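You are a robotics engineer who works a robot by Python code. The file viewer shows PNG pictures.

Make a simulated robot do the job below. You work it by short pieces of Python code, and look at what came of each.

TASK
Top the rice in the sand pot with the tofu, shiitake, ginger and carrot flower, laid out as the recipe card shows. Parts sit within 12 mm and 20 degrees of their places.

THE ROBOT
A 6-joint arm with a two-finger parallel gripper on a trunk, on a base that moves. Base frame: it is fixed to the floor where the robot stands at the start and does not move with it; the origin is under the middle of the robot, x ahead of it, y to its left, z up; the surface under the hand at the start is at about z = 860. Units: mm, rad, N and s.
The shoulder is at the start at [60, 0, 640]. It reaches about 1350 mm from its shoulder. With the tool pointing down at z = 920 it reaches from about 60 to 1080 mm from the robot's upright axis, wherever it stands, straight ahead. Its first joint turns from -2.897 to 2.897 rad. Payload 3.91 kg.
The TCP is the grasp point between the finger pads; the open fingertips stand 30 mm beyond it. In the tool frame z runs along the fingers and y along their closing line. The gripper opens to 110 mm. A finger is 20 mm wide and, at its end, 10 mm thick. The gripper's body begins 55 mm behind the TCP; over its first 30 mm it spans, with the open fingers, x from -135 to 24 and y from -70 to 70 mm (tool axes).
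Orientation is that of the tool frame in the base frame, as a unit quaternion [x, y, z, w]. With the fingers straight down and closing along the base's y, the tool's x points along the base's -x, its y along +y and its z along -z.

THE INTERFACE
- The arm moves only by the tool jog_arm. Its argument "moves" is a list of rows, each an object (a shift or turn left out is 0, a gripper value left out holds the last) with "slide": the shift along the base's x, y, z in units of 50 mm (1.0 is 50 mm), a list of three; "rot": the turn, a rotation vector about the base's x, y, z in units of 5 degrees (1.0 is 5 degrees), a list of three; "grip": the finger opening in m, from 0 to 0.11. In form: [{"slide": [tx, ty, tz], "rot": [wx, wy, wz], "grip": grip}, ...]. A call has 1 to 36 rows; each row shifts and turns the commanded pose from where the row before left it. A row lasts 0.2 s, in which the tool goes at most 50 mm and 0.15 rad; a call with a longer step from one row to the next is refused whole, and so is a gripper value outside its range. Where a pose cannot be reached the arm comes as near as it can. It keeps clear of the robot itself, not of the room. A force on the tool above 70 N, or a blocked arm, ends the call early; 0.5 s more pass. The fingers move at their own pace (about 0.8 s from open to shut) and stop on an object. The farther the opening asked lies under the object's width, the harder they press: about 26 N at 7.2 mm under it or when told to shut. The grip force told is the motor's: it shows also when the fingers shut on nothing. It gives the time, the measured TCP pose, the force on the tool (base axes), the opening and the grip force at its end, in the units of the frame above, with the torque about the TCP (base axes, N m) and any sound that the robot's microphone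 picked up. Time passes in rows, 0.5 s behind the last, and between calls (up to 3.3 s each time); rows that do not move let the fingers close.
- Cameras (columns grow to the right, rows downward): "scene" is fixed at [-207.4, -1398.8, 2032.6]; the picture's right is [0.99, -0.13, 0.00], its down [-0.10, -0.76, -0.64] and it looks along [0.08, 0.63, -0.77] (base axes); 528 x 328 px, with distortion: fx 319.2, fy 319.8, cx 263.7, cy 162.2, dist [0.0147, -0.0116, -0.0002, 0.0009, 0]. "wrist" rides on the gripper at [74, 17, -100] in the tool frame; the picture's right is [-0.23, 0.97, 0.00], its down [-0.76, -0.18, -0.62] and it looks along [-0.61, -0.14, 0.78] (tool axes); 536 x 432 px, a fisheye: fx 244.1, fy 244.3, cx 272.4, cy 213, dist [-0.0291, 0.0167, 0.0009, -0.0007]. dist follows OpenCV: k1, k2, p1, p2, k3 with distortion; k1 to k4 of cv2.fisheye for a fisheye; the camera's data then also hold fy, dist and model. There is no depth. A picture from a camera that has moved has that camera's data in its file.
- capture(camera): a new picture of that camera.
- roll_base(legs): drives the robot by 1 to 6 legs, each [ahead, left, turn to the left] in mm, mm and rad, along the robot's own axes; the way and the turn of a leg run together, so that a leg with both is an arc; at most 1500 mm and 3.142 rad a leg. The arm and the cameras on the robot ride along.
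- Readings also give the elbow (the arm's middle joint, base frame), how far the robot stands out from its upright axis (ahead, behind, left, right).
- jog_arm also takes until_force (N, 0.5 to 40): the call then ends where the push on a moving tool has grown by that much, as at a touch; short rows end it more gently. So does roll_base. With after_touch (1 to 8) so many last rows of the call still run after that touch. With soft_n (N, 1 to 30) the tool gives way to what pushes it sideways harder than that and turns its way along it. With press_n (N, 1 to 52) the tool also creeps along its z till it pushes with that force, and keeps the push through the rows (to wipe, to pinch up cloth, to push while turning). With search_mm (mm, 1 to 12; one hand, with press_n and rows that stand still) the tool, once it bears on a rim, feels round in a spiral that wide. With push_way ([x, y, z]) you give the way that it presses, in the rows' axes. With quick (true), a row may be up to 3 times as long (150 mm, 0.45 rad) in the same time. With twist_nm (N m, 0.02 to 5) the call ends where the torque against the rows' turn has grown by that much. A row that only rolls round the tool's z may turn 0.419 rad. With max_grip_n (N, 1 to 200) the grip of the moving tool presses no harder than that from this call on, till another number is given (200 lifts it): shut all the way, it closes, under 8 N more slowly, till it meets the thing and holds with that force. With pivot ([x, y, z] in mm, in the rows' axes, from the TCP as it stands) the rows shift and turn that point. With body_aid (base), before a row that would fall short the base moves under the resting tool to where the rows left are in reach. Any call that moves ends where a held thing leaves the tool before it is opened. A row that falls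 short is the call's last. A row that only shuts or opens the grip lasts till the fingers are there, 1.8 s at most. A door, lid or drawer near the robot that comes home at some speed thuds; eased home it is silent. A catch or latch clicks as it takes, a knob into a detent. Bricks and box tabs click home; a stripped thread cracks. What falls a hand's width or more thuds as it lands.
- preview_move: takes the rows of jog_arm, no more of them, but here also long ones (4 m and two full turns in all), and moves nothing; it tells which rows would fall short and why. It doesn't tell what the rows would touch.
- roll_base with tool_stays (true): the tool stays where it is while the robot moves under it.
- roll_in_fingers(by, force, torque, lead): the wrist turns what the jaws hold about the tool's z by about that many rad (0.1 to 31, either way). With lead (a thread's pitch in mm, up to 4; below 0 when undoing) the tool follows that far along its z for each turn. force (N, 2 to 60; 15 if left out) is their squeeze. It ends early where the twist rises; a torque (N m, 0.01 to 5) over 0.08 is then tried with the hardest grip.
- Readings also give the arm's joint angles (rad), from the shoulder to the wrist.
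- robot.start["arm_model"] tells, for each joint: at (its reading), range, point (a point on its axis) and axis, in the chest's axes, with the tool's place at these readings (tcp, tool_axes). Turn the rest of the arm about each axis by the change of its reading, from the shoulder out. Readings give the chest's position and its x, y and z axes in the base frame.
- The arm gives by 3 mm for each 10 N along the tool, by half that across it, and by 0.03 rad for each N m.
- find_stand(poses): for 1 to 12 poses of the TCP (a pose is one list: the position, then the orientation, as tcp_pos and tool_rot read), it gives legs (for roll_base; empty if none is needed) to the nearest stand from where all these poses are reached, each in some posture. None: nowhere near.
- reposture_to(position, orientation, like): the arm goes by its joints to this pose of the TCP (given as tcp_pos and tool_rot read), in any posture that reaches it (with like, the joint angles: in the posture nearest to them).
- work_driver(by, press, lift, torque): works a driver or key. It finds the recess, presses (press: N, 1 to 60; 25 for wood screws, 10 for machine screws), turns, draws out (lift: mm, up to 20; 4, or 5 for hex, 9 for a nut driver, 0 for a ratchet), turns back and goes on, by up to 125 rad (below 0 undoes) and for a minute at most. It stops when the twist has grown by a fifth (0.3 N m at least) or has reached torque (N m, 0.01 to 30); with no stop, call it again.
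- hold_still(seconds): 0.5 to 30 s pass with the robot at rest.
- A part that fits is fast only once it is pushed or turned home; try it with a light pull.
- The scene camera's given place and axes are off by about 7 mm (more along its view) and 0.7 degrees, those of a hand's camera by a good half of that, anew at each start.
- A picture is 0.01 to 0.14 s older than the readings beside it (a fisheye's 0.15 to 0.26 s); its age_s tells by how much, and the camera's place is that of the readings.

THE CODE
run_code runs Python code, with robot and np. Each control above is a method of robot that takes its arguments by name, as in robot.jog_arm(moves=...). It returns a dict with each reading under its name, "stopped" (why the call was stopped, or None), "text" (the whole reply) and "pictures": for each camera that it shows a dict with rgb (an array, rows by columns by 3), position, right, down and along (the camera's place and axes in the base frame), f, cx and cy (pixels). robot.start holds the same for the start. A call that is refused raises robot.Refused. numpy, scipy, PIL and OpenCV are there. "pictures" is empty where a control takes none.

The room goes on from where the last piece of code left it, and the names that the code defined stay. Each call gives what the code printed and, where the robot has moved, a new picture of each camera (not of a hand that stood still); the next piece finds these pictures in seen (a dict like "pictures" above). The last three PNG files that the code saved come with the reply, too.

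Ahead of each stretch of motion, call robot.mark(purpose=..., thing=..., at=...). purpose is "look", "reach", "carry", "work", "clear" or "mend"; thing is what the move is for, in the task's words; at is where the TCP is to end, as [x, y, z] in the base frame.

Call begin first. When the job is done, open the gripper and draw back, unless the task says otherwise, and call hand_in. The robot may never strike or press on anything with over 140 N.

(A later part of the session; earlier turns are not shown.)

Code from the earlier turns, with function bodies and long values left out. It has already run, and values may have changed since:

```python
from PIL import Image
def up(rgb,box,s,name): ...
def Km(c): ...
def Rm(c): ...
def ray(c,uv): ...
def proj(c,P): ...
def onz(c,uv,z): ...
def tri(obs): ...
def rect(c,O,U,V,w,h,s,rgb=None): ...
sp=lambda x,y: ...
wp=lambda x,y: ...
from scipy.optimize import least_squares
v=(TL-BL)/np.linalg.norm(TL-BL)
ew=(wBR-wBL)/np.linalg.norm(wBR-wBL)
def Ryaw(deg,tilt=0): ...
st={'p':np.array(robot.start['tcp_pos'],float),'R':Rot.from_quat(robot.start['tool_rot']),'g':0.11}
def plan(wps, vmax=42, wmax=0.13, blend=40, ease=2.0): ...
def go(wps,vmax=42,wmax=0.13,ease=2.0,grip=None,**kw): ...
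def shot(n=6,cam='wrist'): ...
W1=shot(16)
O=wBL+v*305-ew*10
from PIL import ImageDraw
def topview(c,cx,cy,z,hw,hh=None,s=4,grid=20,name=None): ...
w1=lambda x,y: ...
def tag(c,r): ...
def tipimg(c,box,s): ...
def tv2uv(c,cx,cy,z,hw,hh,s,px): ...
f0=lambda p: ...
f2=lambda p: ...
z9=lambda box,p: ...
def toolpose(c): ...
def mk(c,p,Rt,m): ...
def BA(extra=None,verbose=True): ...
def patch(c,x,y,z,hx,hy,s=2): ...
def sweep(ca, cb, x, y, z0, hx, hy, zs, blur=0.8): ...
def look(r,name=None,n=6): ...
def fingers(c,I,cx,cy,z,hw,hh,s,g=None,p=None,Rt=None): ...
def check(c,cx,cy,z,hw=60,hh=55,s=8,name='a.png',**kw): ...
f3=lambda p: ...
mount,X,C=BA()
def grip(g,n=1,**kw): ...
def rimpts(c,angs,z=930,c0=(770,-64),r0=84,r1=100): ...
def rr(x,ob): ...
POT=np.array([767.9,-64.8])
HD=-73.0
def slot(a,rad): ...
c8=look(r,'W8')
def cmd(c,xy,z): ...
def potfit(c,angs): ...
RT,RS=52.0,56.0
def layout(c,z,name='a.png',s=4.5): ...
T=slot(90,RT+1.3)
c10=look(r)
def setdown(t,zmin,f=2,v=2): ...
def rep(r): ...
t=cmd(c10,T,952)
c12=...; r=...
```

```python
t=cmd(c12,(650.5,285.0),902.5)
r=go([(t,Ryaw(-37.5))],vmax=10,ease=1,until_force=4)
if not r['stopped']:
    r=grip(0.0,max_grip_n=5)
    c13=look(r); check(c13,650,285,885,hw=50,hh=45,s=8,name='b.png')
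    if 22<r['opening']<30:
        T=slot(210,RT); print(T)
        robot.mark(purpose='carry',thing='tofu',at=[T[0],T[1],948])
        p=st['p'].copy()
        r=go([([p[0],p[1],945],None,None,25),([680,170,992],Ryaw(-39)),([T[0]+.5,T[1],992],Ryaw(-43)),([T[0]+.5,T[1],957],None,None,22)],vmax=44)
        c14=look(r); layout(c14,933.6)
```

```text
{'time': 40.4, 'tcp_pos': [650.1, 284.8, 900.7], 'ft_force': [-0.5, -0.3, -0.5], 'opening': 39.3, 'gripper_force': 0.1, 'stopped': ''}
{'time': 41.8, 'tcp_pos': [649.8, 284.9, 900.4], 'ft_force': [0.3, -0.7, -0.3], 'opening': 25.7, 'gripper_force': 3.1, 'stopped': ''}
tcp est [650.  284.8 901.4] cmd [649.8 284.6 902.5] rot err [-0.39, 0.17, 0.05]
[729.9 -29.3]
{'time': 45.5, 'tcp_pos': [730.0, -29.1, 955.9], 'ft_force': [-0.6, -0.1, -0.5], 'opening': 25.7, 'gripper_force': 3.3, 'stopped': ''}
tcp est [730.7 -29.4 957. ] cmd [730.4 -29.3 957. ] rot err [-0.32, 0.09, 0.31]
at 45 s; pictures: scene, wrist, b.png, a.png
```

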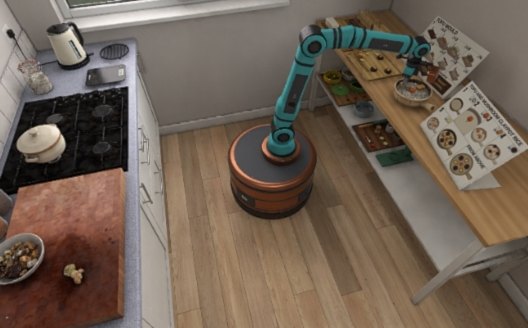

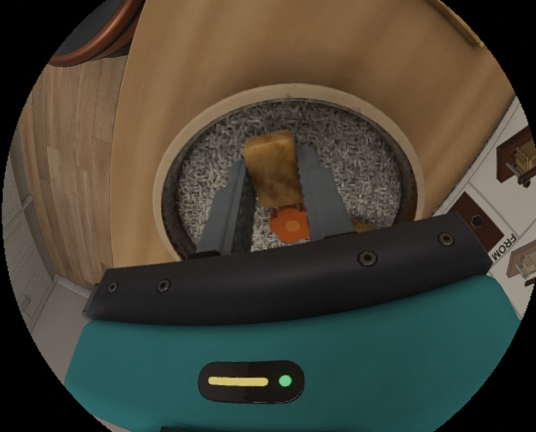

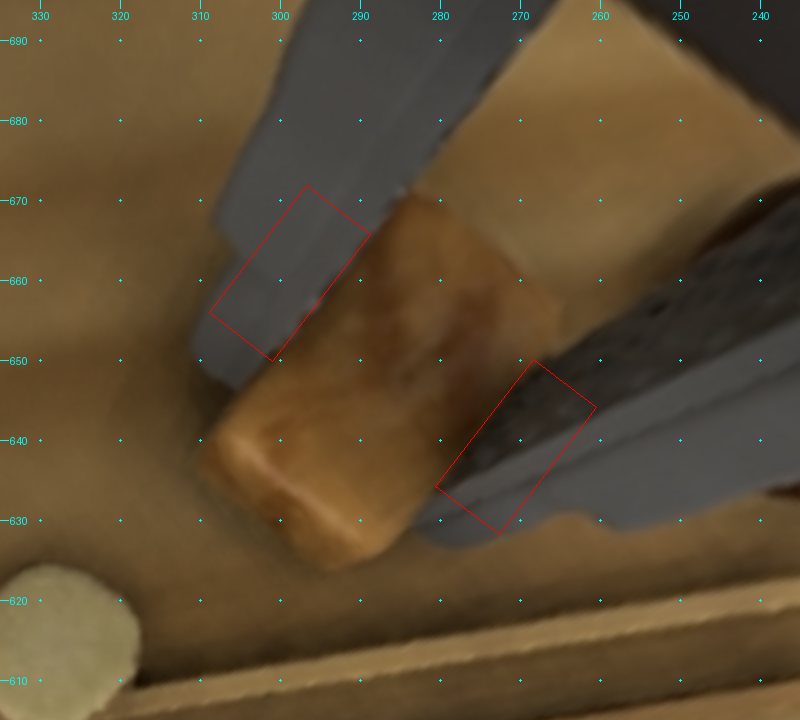

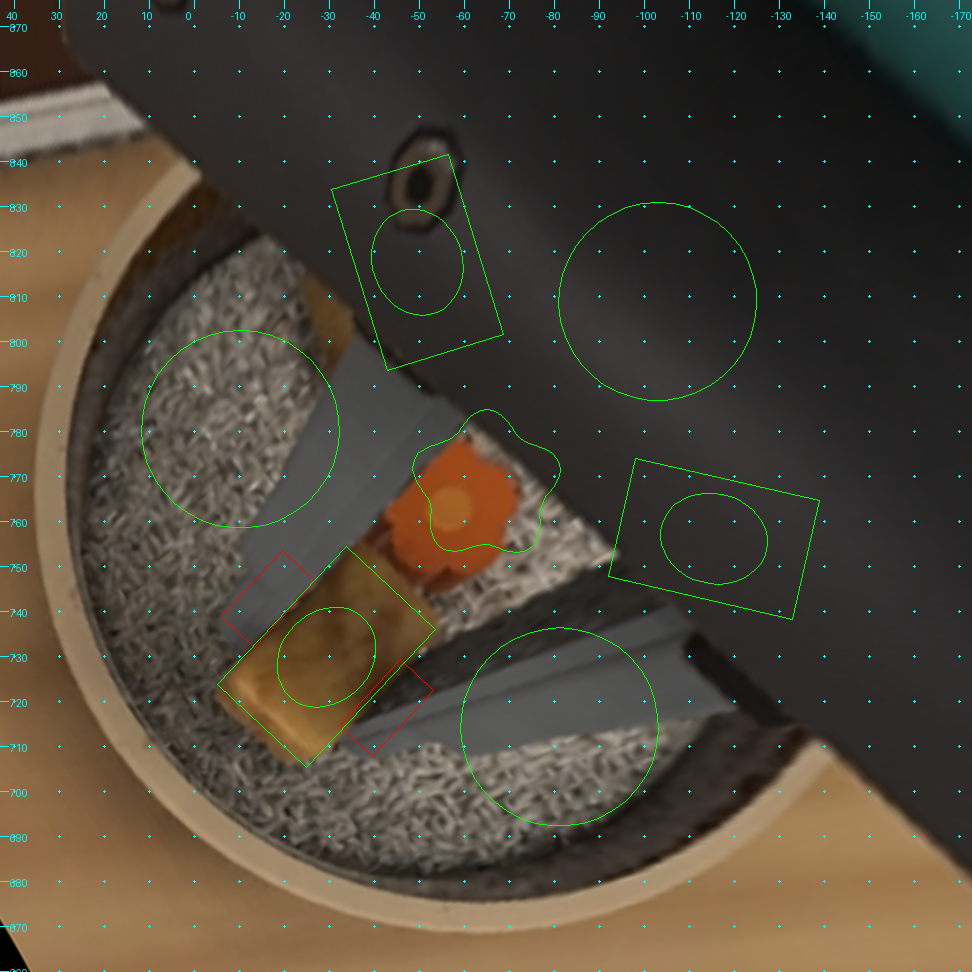

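```python
t=cmd(c14,T+[1.4,-1.2],951)
r=setdown(t,941)
if r['stopped'] and 'as much as was asked' in r['stopped']:
    robot.mark(purpose='clear',thing='tofu',at=[T[0],T[1],990])
    r=grip(0.040)
    c15=look(r); layout(c15,930.5,'b.png')
    robot.mark(purpose='reach',thing='tofu',at=[627,377,902])
    p=st['p'].copy()
    r=go([([p[0],p[1],990],None,None,28),([700,90,990],Ryaw(-48)),([627,376.5,960],Ryaw(-61)),([627,376.5,930],None,None,25)],vmax=46)
    c16=look(r,'W16'); check(c16,627,370,885,hw=70,hh=55,s=8)
```

```text
{'time': 47.1, 'tcp_pos': [731.1, -30.4, 948.4], 'ft_force': [0.7, -0.2, 1.1], 'opening': 25.7, 'gripper_force': 3.0, 'stopped': 'stopped in row 6: the force on the tool changed by as much as was aske'}
{'time': 47.6, 'tcp_pos': [731.1, -30.4, 948.0], 'ft_force': [0.0, 0.2, 0.7], 'opening': 39.6, 'gripper_force': 0.1, 'stopped': ''}
tcp est [731.1 -30.4 947.6] cmd [731.1 -30.4 948.4] rot err [0.14, 0.1, 0.13]
{'time': 51.9, 'tcp_pos': [627.0, 377.5, 929.8], 'ft_force': [0.4, -0.9, -0.6], 'opening': 39.6, 'gripper_force': 0.1, 'stopped': ''}
tcp est [627.8 376.9 929.9] cmd [627.  376.5 930. ] rot err [0.05, 0.01, -0.23]
at 52 s; pictures: scene, wrist, b.png, a.png
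```

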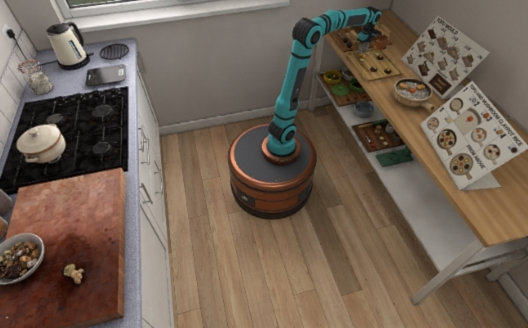

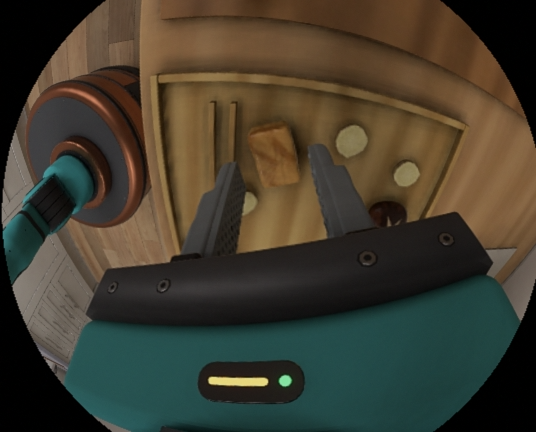

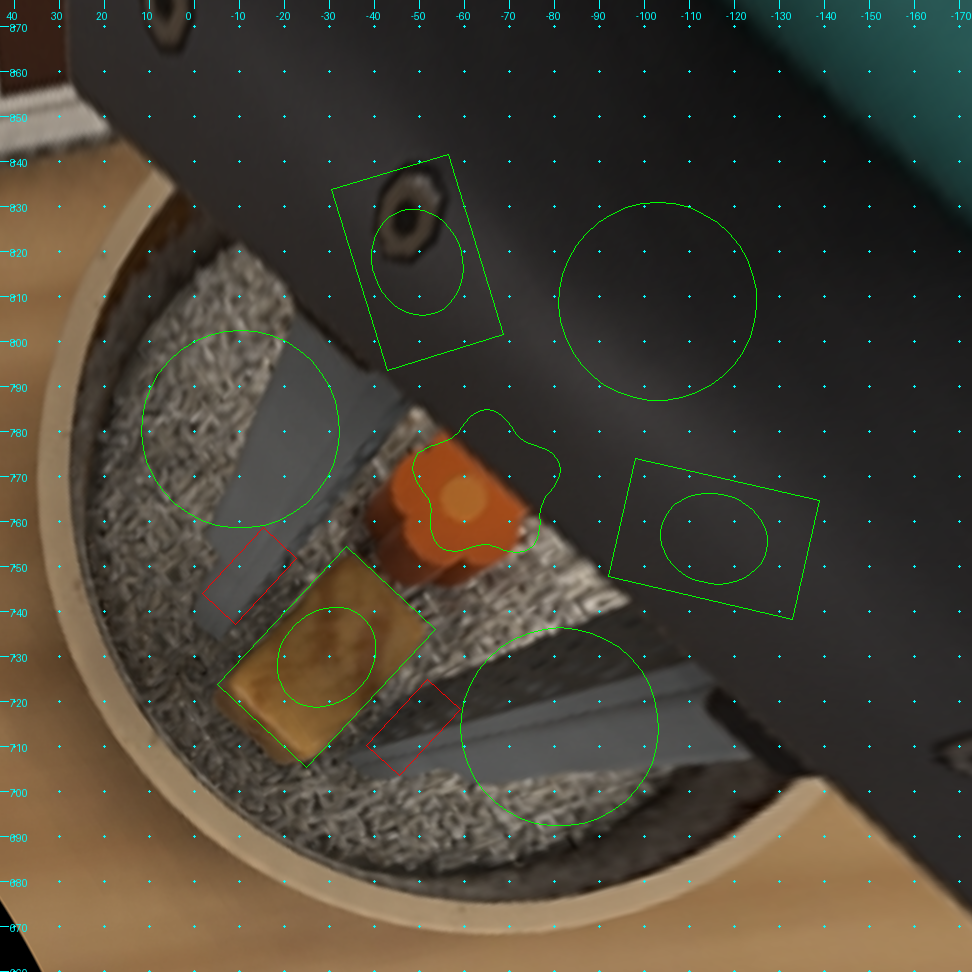

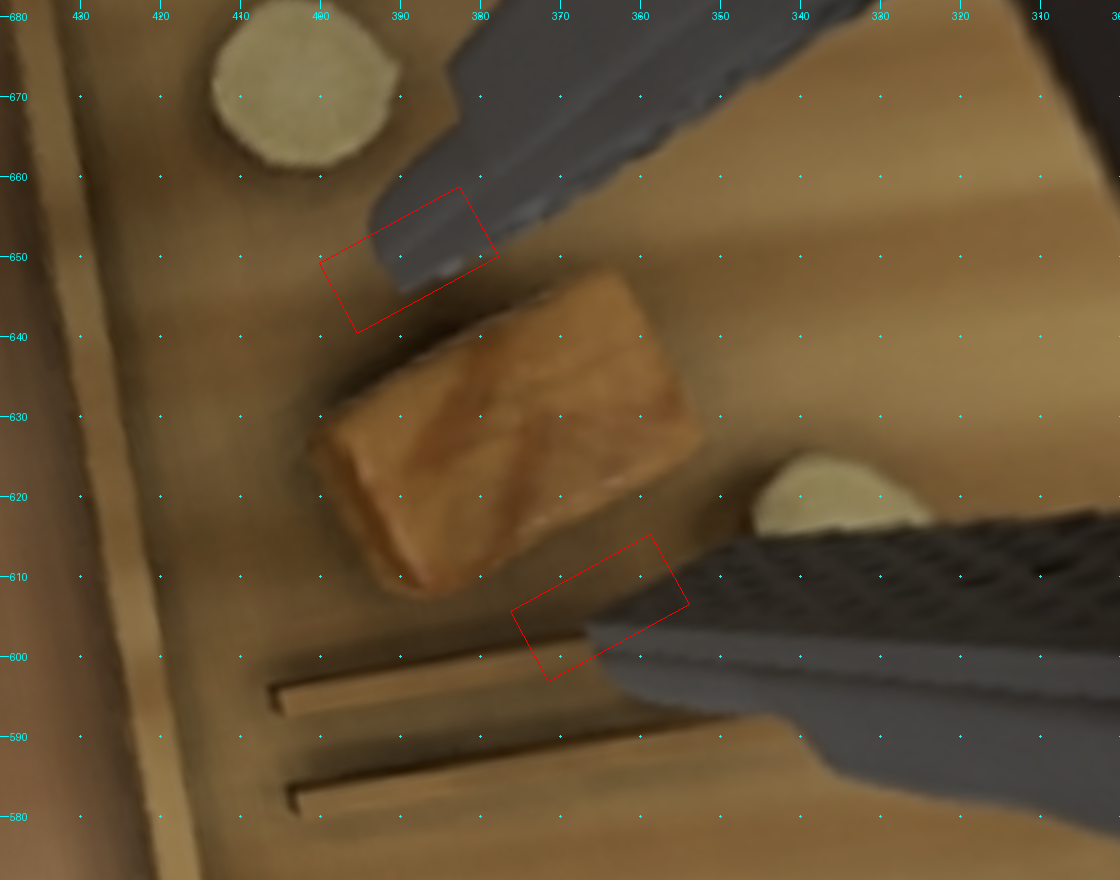

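```python
robot.mark(purpose='reach',thing='tofu',at=[628,375,906.5])
t=cmd(c16,(628.3,375.3),906.5)
r=go([(t,Ryaw(-60.5))],vmax=10,ease=1,until_force=3)
if not r['stopped']:
    r=grip(0.0,max_grip_n=6)
    c17=look(r); check(c17,628,375,885,hw=50,hh=45,s=8,name='b.png')
    if 22<r['opening']<30:
        T=slot(330,RT); print(T)
        robot.mark(purpose='carry',thing='tofu',at=[T[0],T[1],952])
        p=st['p'].copy()
        r=go([([p[0],p[1],950],None,None,25),([670,200,996],Ryaw(-76)),([T[0]+.5,T[1],996],Ryaw(-103)),([T[0]+.5,T[1],962],None,None,22)],vmax=46)
        c18=look(r); layout(c18,933.6)
```

```text
{'time': 53.4, 'tcp_pos': [627.0, 376.5, 905.5], 'ft_force': [0.1, 0.0, 0.3], 'opening': 39.6, 'gripper_force': 0.1, 'stopped': ''}
{'time': 54.8, 'tcp_pos': [627.1, 376.5, 905.6], 'ft_force': [-0.4, -1.4, 1.0], 'opening': 25.7, 'gripper_force': 7.5, 'stopped': ''}
tcp est [627.4 375.3 905.7] cmd [627.5 374.9 906.5] rot err [-0.04, 0.16, -0.25]
[ 756.2 -115.5]
{'time': 59.4, 'tcp_pos': [757.1, -115.3, 960.2], 'ft_force': [-0.4, 0.6, 0.1], 'opening': 25.7, 'gripper_force': 7.7, 'stopped': ''}
tcp est [ 757.  -115.7  960.9] cmd [ 756.7 -115.5  962. ] rot err [-0.03, -0.08, -0.16]
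at 59 s; pictures: scene, wrist, b.png, a.png
```

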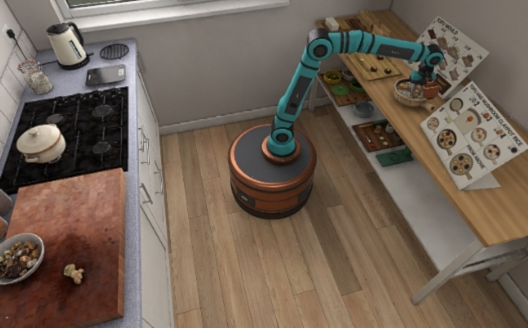

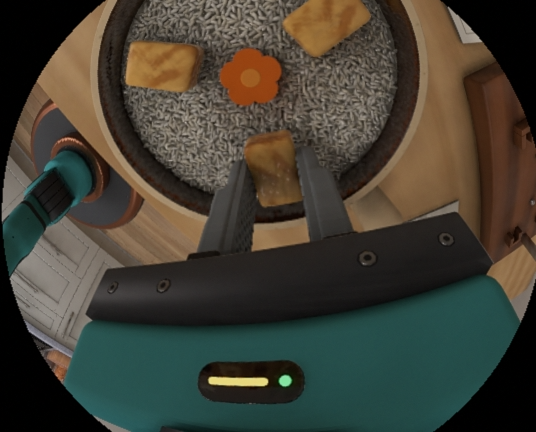

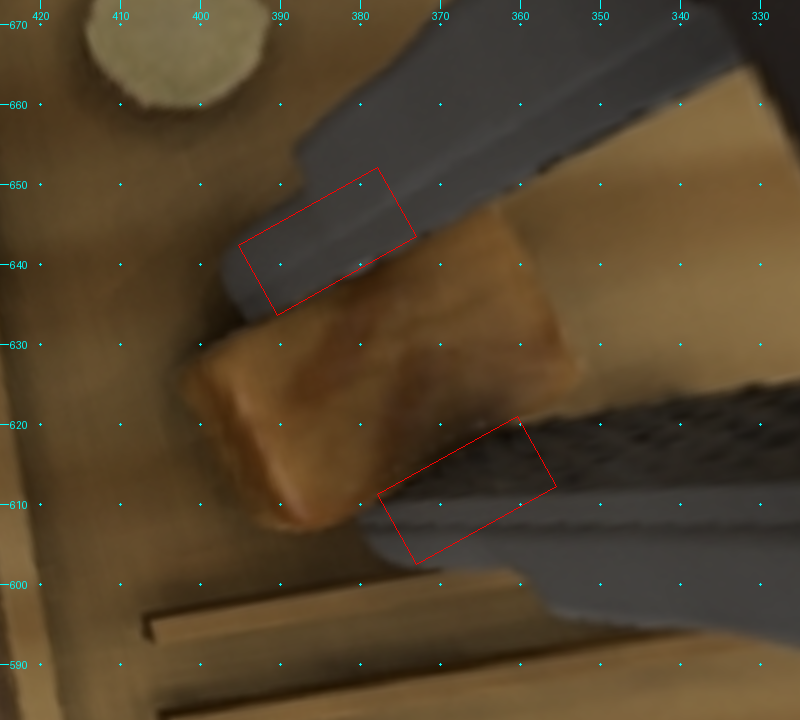

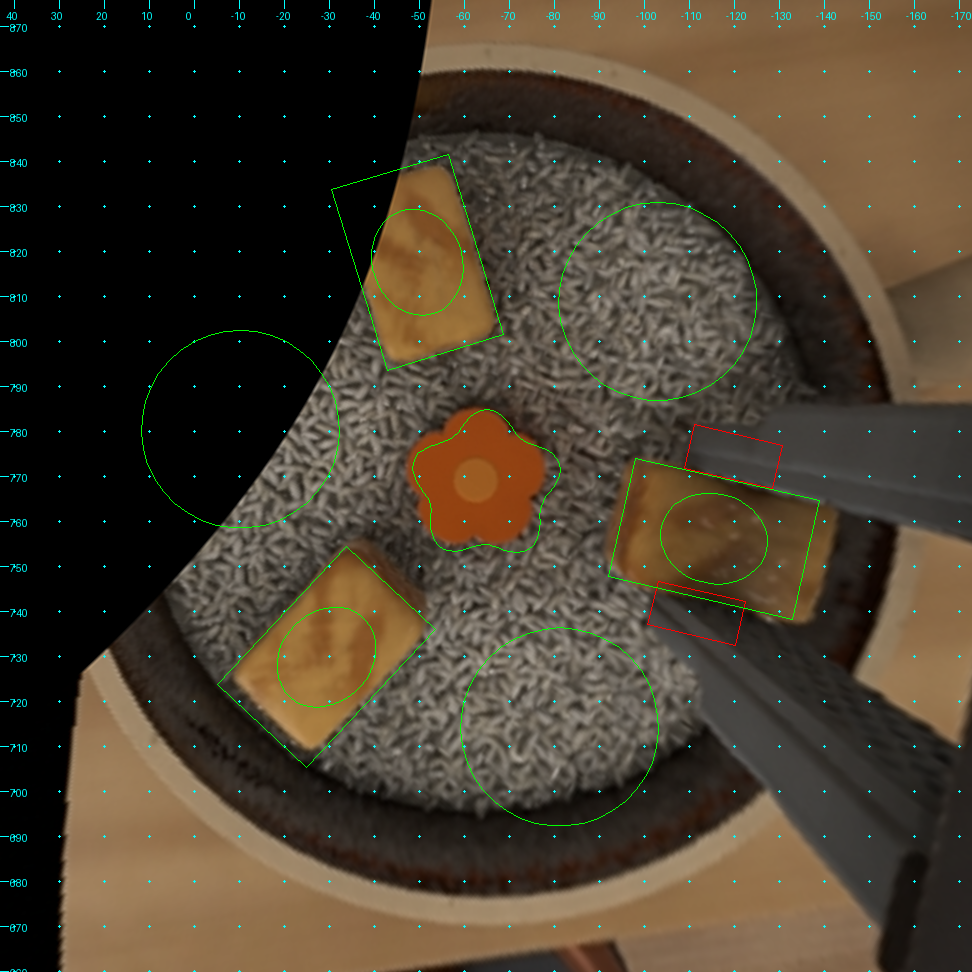

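```python
t=cmd(c18,T+[0,-0.3],956)
r=setdown(t,945)
c19=look(r)
a=rect(W1,O+ew*280-v*192,ew,-v,105,105,10).astype(float)
g=a.mean(2); Image.fromarray(np.clip((g-18)*255/(55-18),0,255).astype(np.uint8)).save('a.png')
b=rect(W1,O+ew*125-v*190,ew,-v,110,90,10).astype(float)
g=b.mean(2); Image.fromarray(np.clip((g-18)*255/(60-18),0,255).astype(np.uint8)).save('b.png')
A=topview(C['W2'],697,270,884,95,70,s=4,grid=10);B=topview(c8,697,270,884,95,70,s=4,grid=10)
Image.fromarray(np.hstack([A,B])).save('w.png')
```

```text
{'time': 61.1, 'tcp_pos': [756.3, -114.4, 950.4], 'ft_force': [0.4, 0.4, 0.7], 'opening': 25.7, 'gripper_force': 7.3, 'stopped': 'stopped in row 6: the force on the tool changed by as much as was aske'}
tcp est [ 756.4 -115.1  951.5] cmd [ 756.3 -114.4  950.4] rot err [0.02, 0.0, 0.09]
at 61 s; pictures: scene, wrist, a.png, b.png, w.png
```

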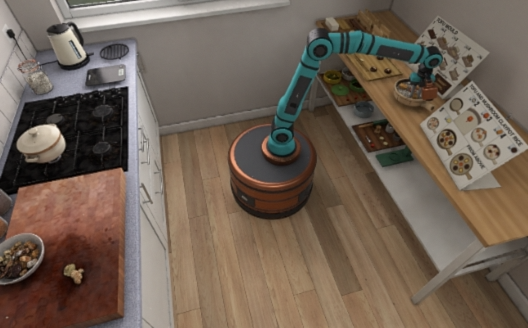

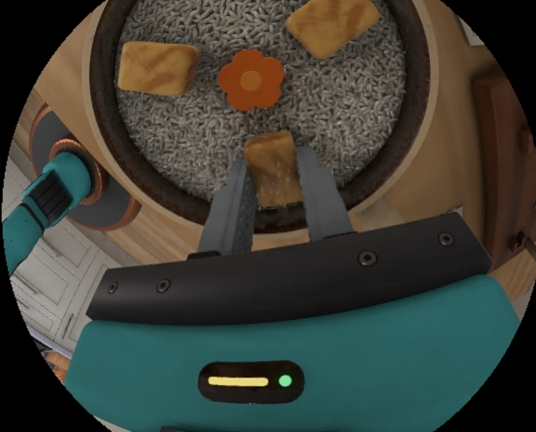

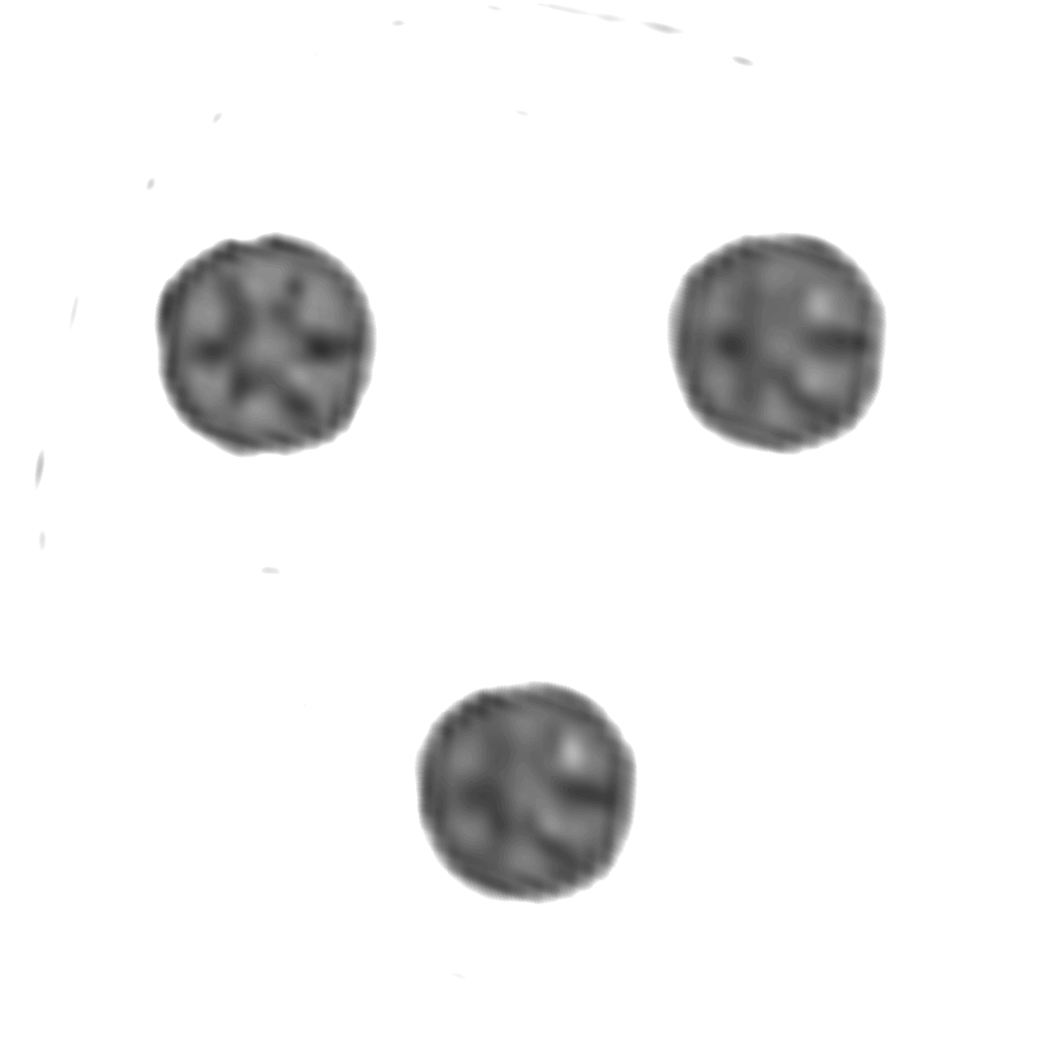

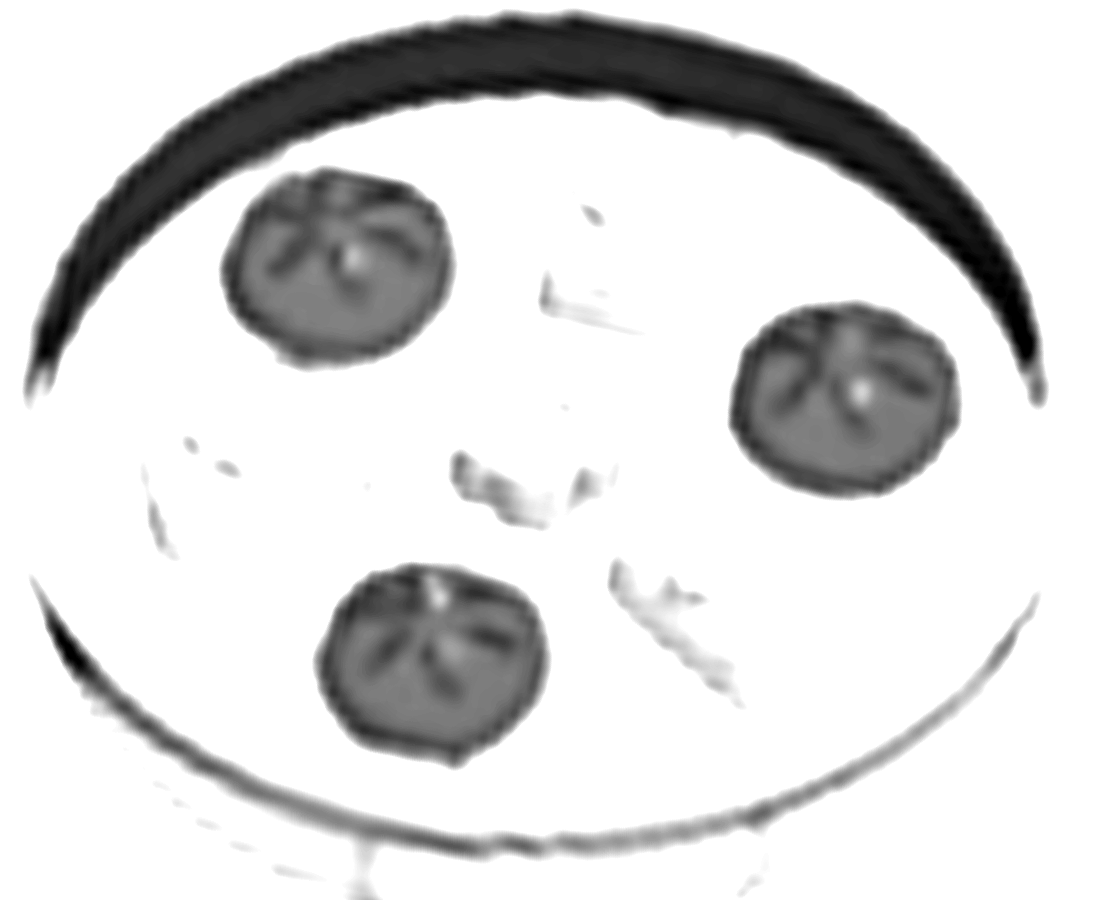

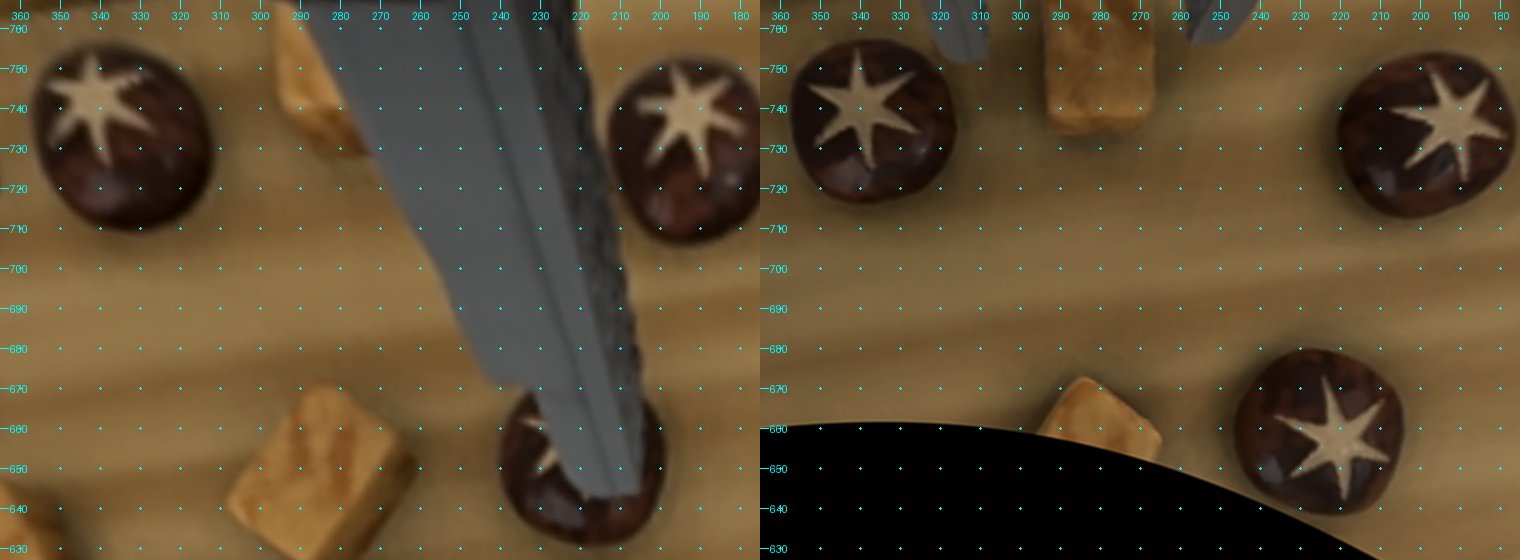

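```python
st['p'][2]=951.2
robot.mark(purpose='clear',thing='tofu',at=[T[0],T[1],990])
r=grip(0.040)
c20=look(r); layout(c20,930.5,'b.png')
robot.mark(purpose='reach',thing='shiitake',at=[736.5,193,900])
p=st['p'].copy()
r=go([([p[0],p[1],992],None,None,28),([745,80,992],Ryaw(-88),0.056),([736.5,193,965],Ryaw(-79)),([736.5,193,928],None,None,25)],vmax=46)
c21=look(r,'W21'); check(c21,736,193,875,hw=70,hh=55,s=8)
```

```text
{'time': 61.7, 'tcp_pos': [756.4, -114.8, 950.1], 'ft_force': [0.5, 0.0, 1.2], 'opening': 40.3, 'gripper_force': 0.0, 'stopped': ''}
tcp est [ 756.5 -115.4  951.2] cmd [ 756.3 -114.4  951.2] rot err [0.04, 0.04, 0.08]
{'time': 65.3, 'tcp_pos': [736.0, 192.6, 928.5], 'ft_force': [0.4, 0.1, 1.4], 'opening': 55.6, 'gripper_force': 0.1, 'stopped': ''}
tcp est [735.6 192.2 929.5] cmd [736.5 193.  928. ] rot err [-0.2, 0.06, -0.04]
at 65 s; pictures: scene, wrist, b.png, a.png
```

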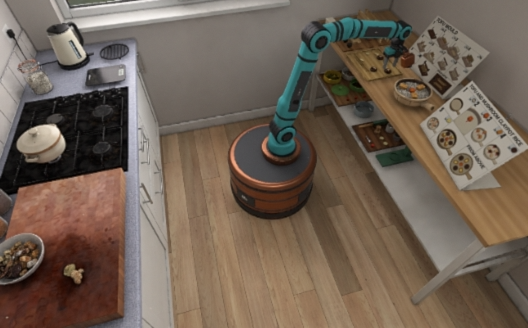

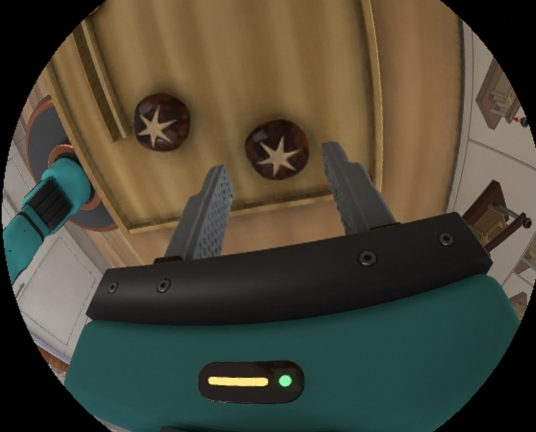

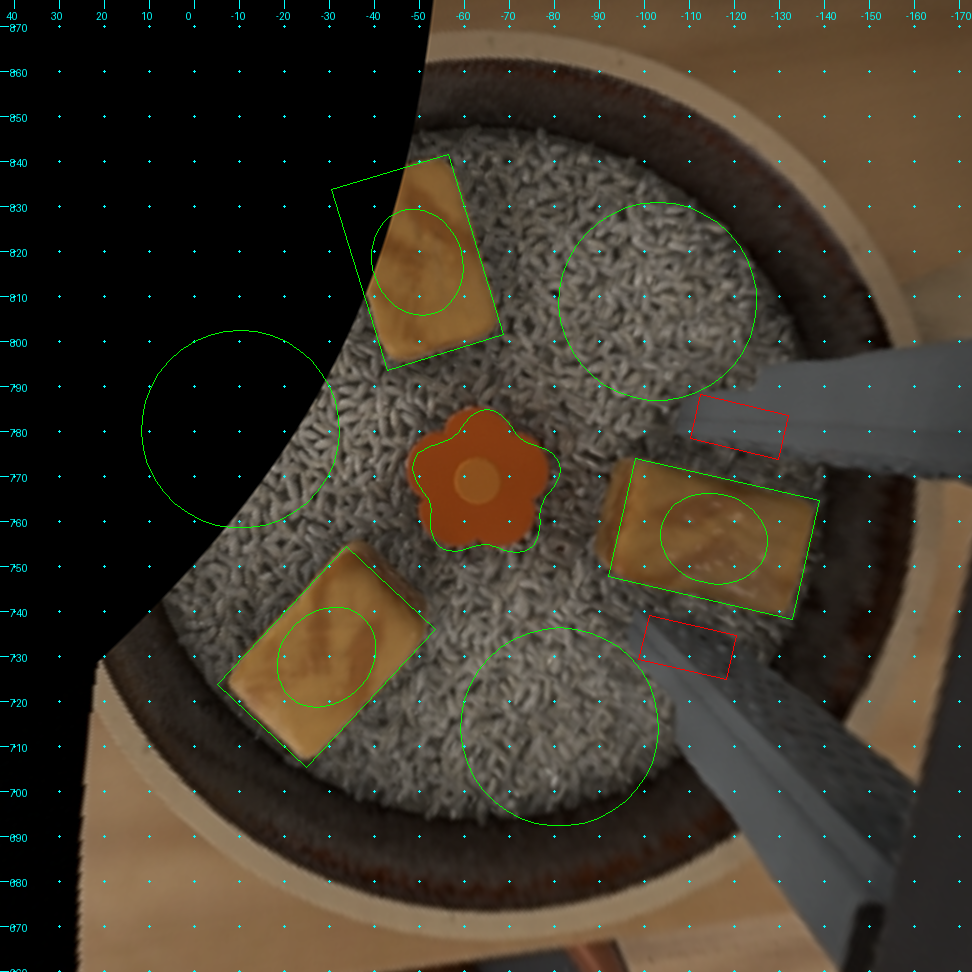

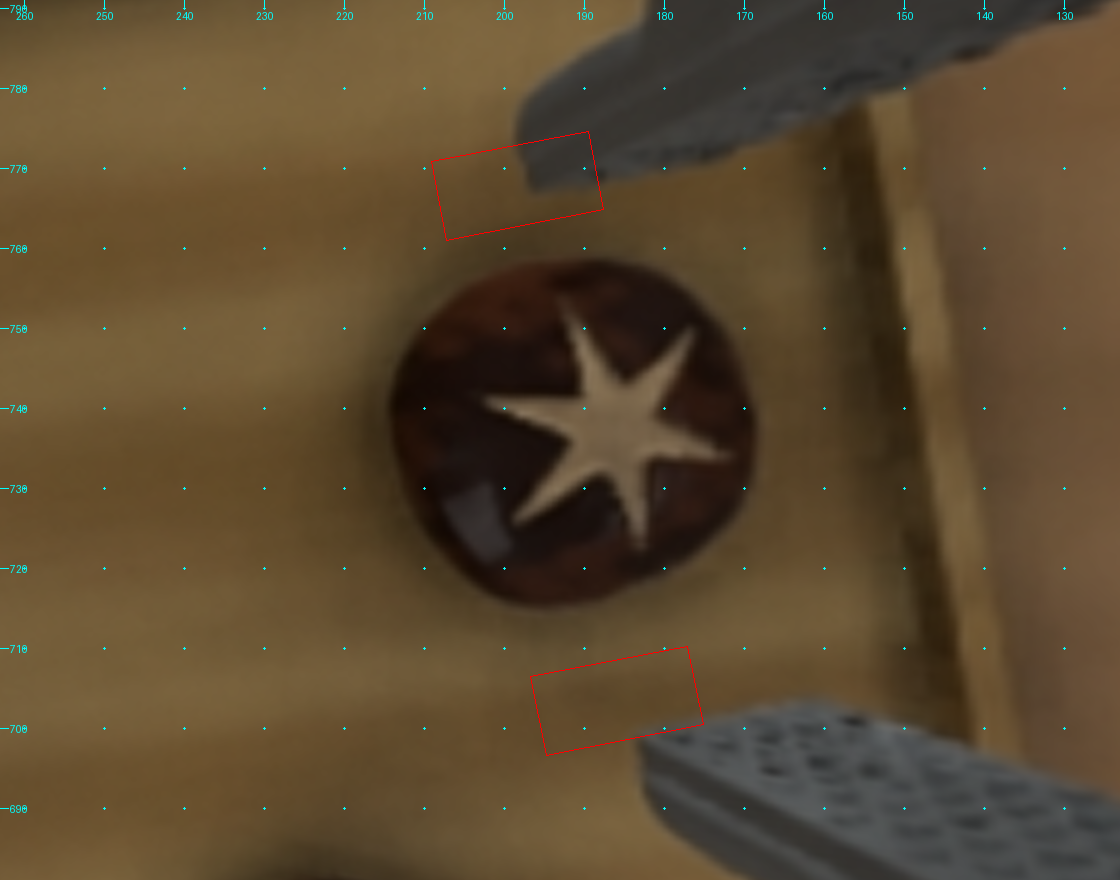

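```python
t=cmd(c21,(737.2,192),899.5)
r=go([(t,Ryaw(-75))],vmax=10,ease=1,until_force=4)
if not r['stopped']:
    r=grip(0.0,max_grip_n=7)
    c22=look(r); check(c22,737,192,885,hw=50,hh=45,s=8,name='b.png')
```

```text
{'time': 67.0, 'tcp_pos': [736.4, 191.5, 900.0], 'ft_force': [-0.4, -0.1, -0.8], 'opening': 55.6, 'gripper_force': 0.0, 'stopped': ''}
{'time': 68.1, 'tcp_pos': [736.8, 191.7, 899.9], 'ft_force': [0.5, -0.1, 0.2], 'opening': 42.4, 'gripper_force': 5.9, 'stopped': ''}
tcp est [737.3 192.4 900.3] cmd [738.1 192.8 899.5] rot err [0.09, 0.21, 0.0]
at 68 s; pictures: scene, wrist, b.png
```

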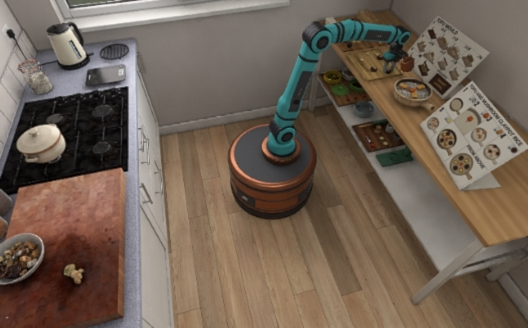

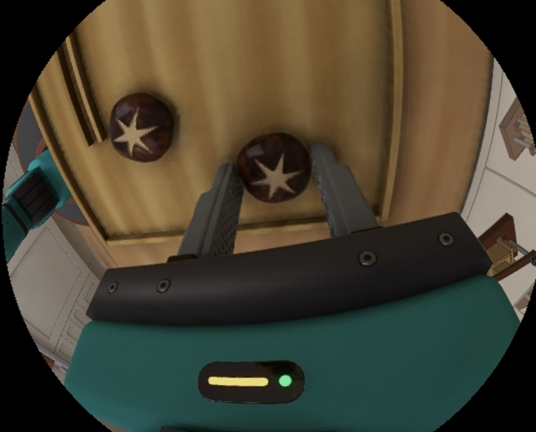

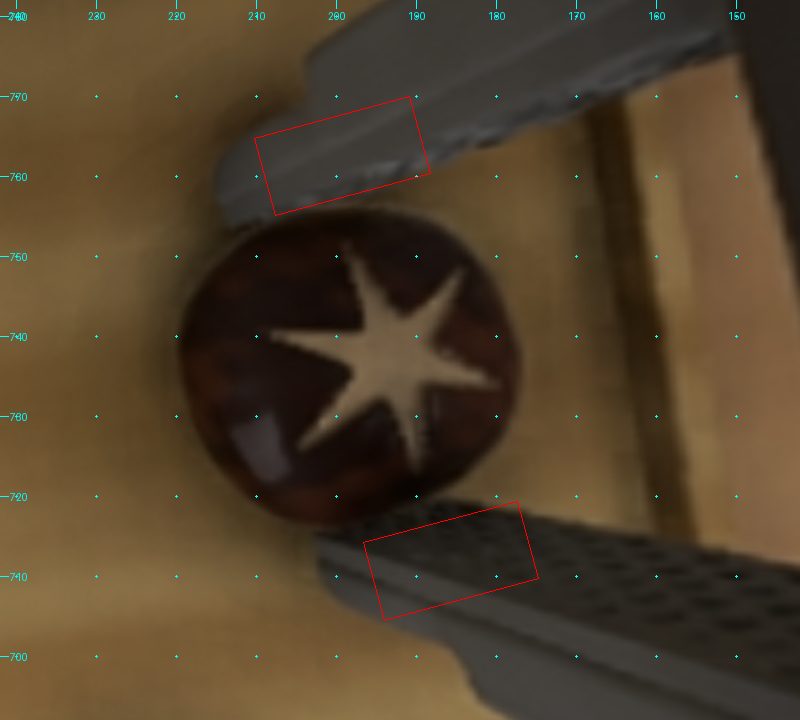

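```python
T=slot(150,RS); print(T)
robot.mark(purpose='carry',thing='shiitake',at=[T[0],T[1],946])
p=st['p'].copy()
r=go([([p[0],p[1],945],None,None,25),([750,130,990],Ryaw(-86)),([T[0]+.7,T[1],990],Ryaw(-105)),([T[0]+.7,T[1],966],None,None,22)],vmax=42)
c23=look(r); layout(c23,931)
```

```text
[780.5 -10.2]
{'time': 71.5, 'tcp_pos': [782.2, -11.7, 965.1], 'ft_force': [-0.1, 0.1, -0.2], 'opening': 42.4, 'gripper_force': 5.4, 'stopped': ''}
tcp est [781.4 -12.4 966.3] cmd [781.2 -10.2 966. ] rot err [0.15, 0.01, 0.27]
at 71 s; pictures: scene, wrist, a.png
```

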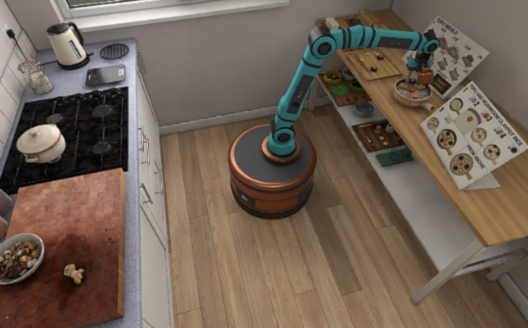

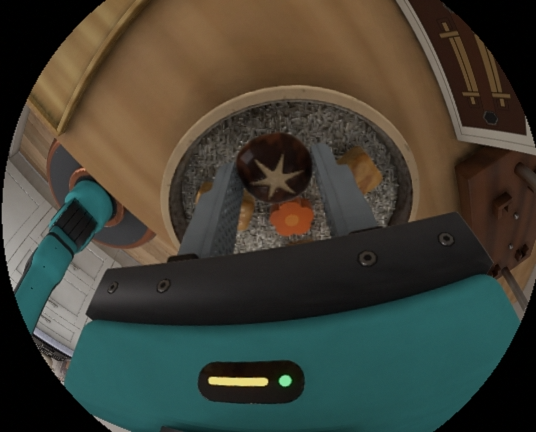

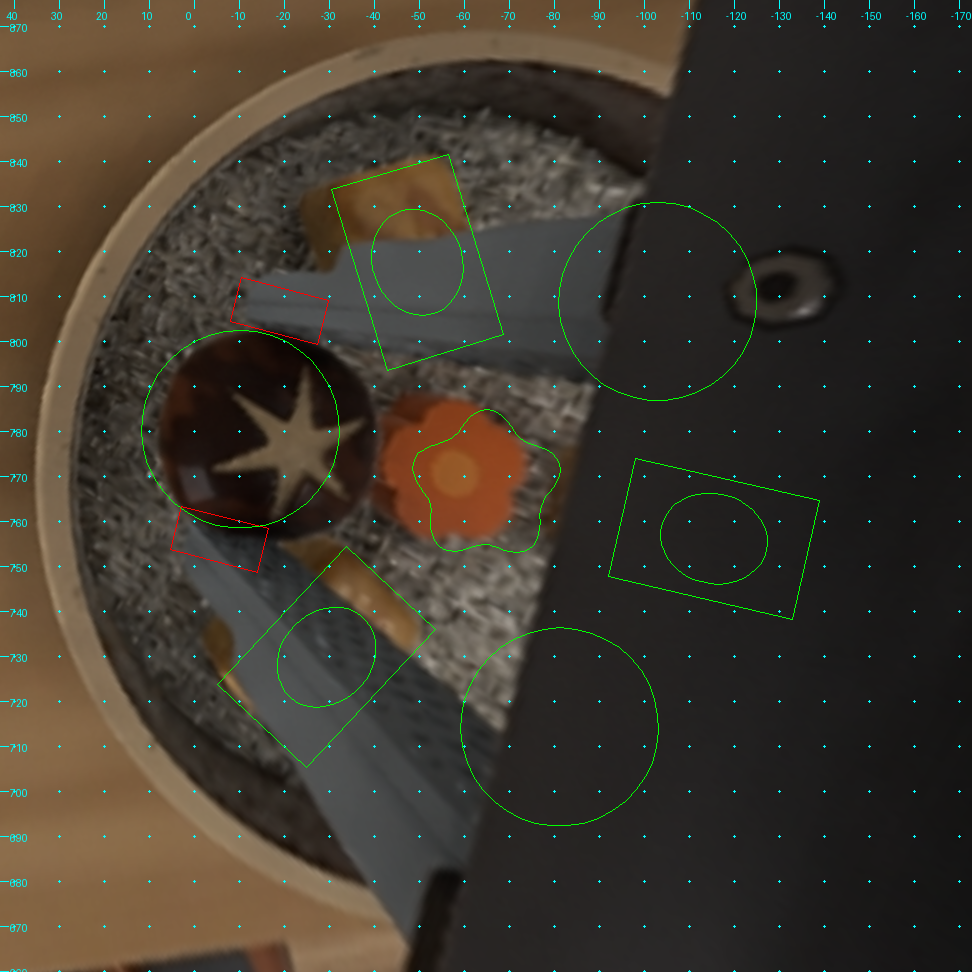

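```python
def setdown2(t,zslow,zmin,f=2):
    return go([([t[0],t[1],zslow],None,None,5),([t[0],t[1],zmin],None)],vmax=2,ease=0.5,until_force=f)
def touched(r): return bool(r['stopped']) and 'as much as was asked' in r['stopped']
t=cmd(c23,T,950)
r=setdown2(t,950,940)
if touched(r) and r['tcp_pos'][2]<949:
    robot.mark(purpose='clear',thing='shiitake',at=[T[0],T[1],990])
    r=grip(0.051)
    c24=look(r); layout(c24,930.5,'b.png')
    robot.mark(purpose='reach',thing='shiitake',at=[658,221,900])
    p=st['p'].copy()
    r=go([([p[0],p[1],988],None,None,28),([735,85,988],Ryaw(-70),0.055),([658,221,960],Ryaw(-22)),([658,221,928],None,None,25)],vmax=46,wmax=0.145)
    c25=look(r,'W25'); check(c25,658,221,875,hw=70,hh=55,s=8)
```

```text
{'time': 73.5, 'tcp_pos': [780.3, -8.4, 945.2], 'ft_force': [-0.3, -0.2, 2.1], 'opening': 42.4, 'gripper_force': 5.3, 'stopped': 'stopped in row 8: the force on the tool changed by as much as was aske'}
{'time': 74.2, 'tcp_pos': [780.3, -8.3, 944.8], 'ft_force': [-0.4, -0.9, -0.8], 'opening': 50.4, 'gripper_force': 0.1, 'stopped': ''}
tcp est [780.2  -9.9 946.1] cmd [780.3  -8.4 945.2] rot err [-0.01, 0.13, 0.09]
{'time': 78.2, 'tcp_pos': [658.1, 221.4, 928.8], 'ft_force': [0.2, 0.1, 0.0], 'opening': 54.5, 'gripper_force': 0.0, 'stopped': ''}
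tcp est [658.4 221.  929.6] cmd [658. 221. 928.] rot err [-0.31, -0.24, -0.05]
at 78 s; pictures: scene, wrist, b.png, a.png
```

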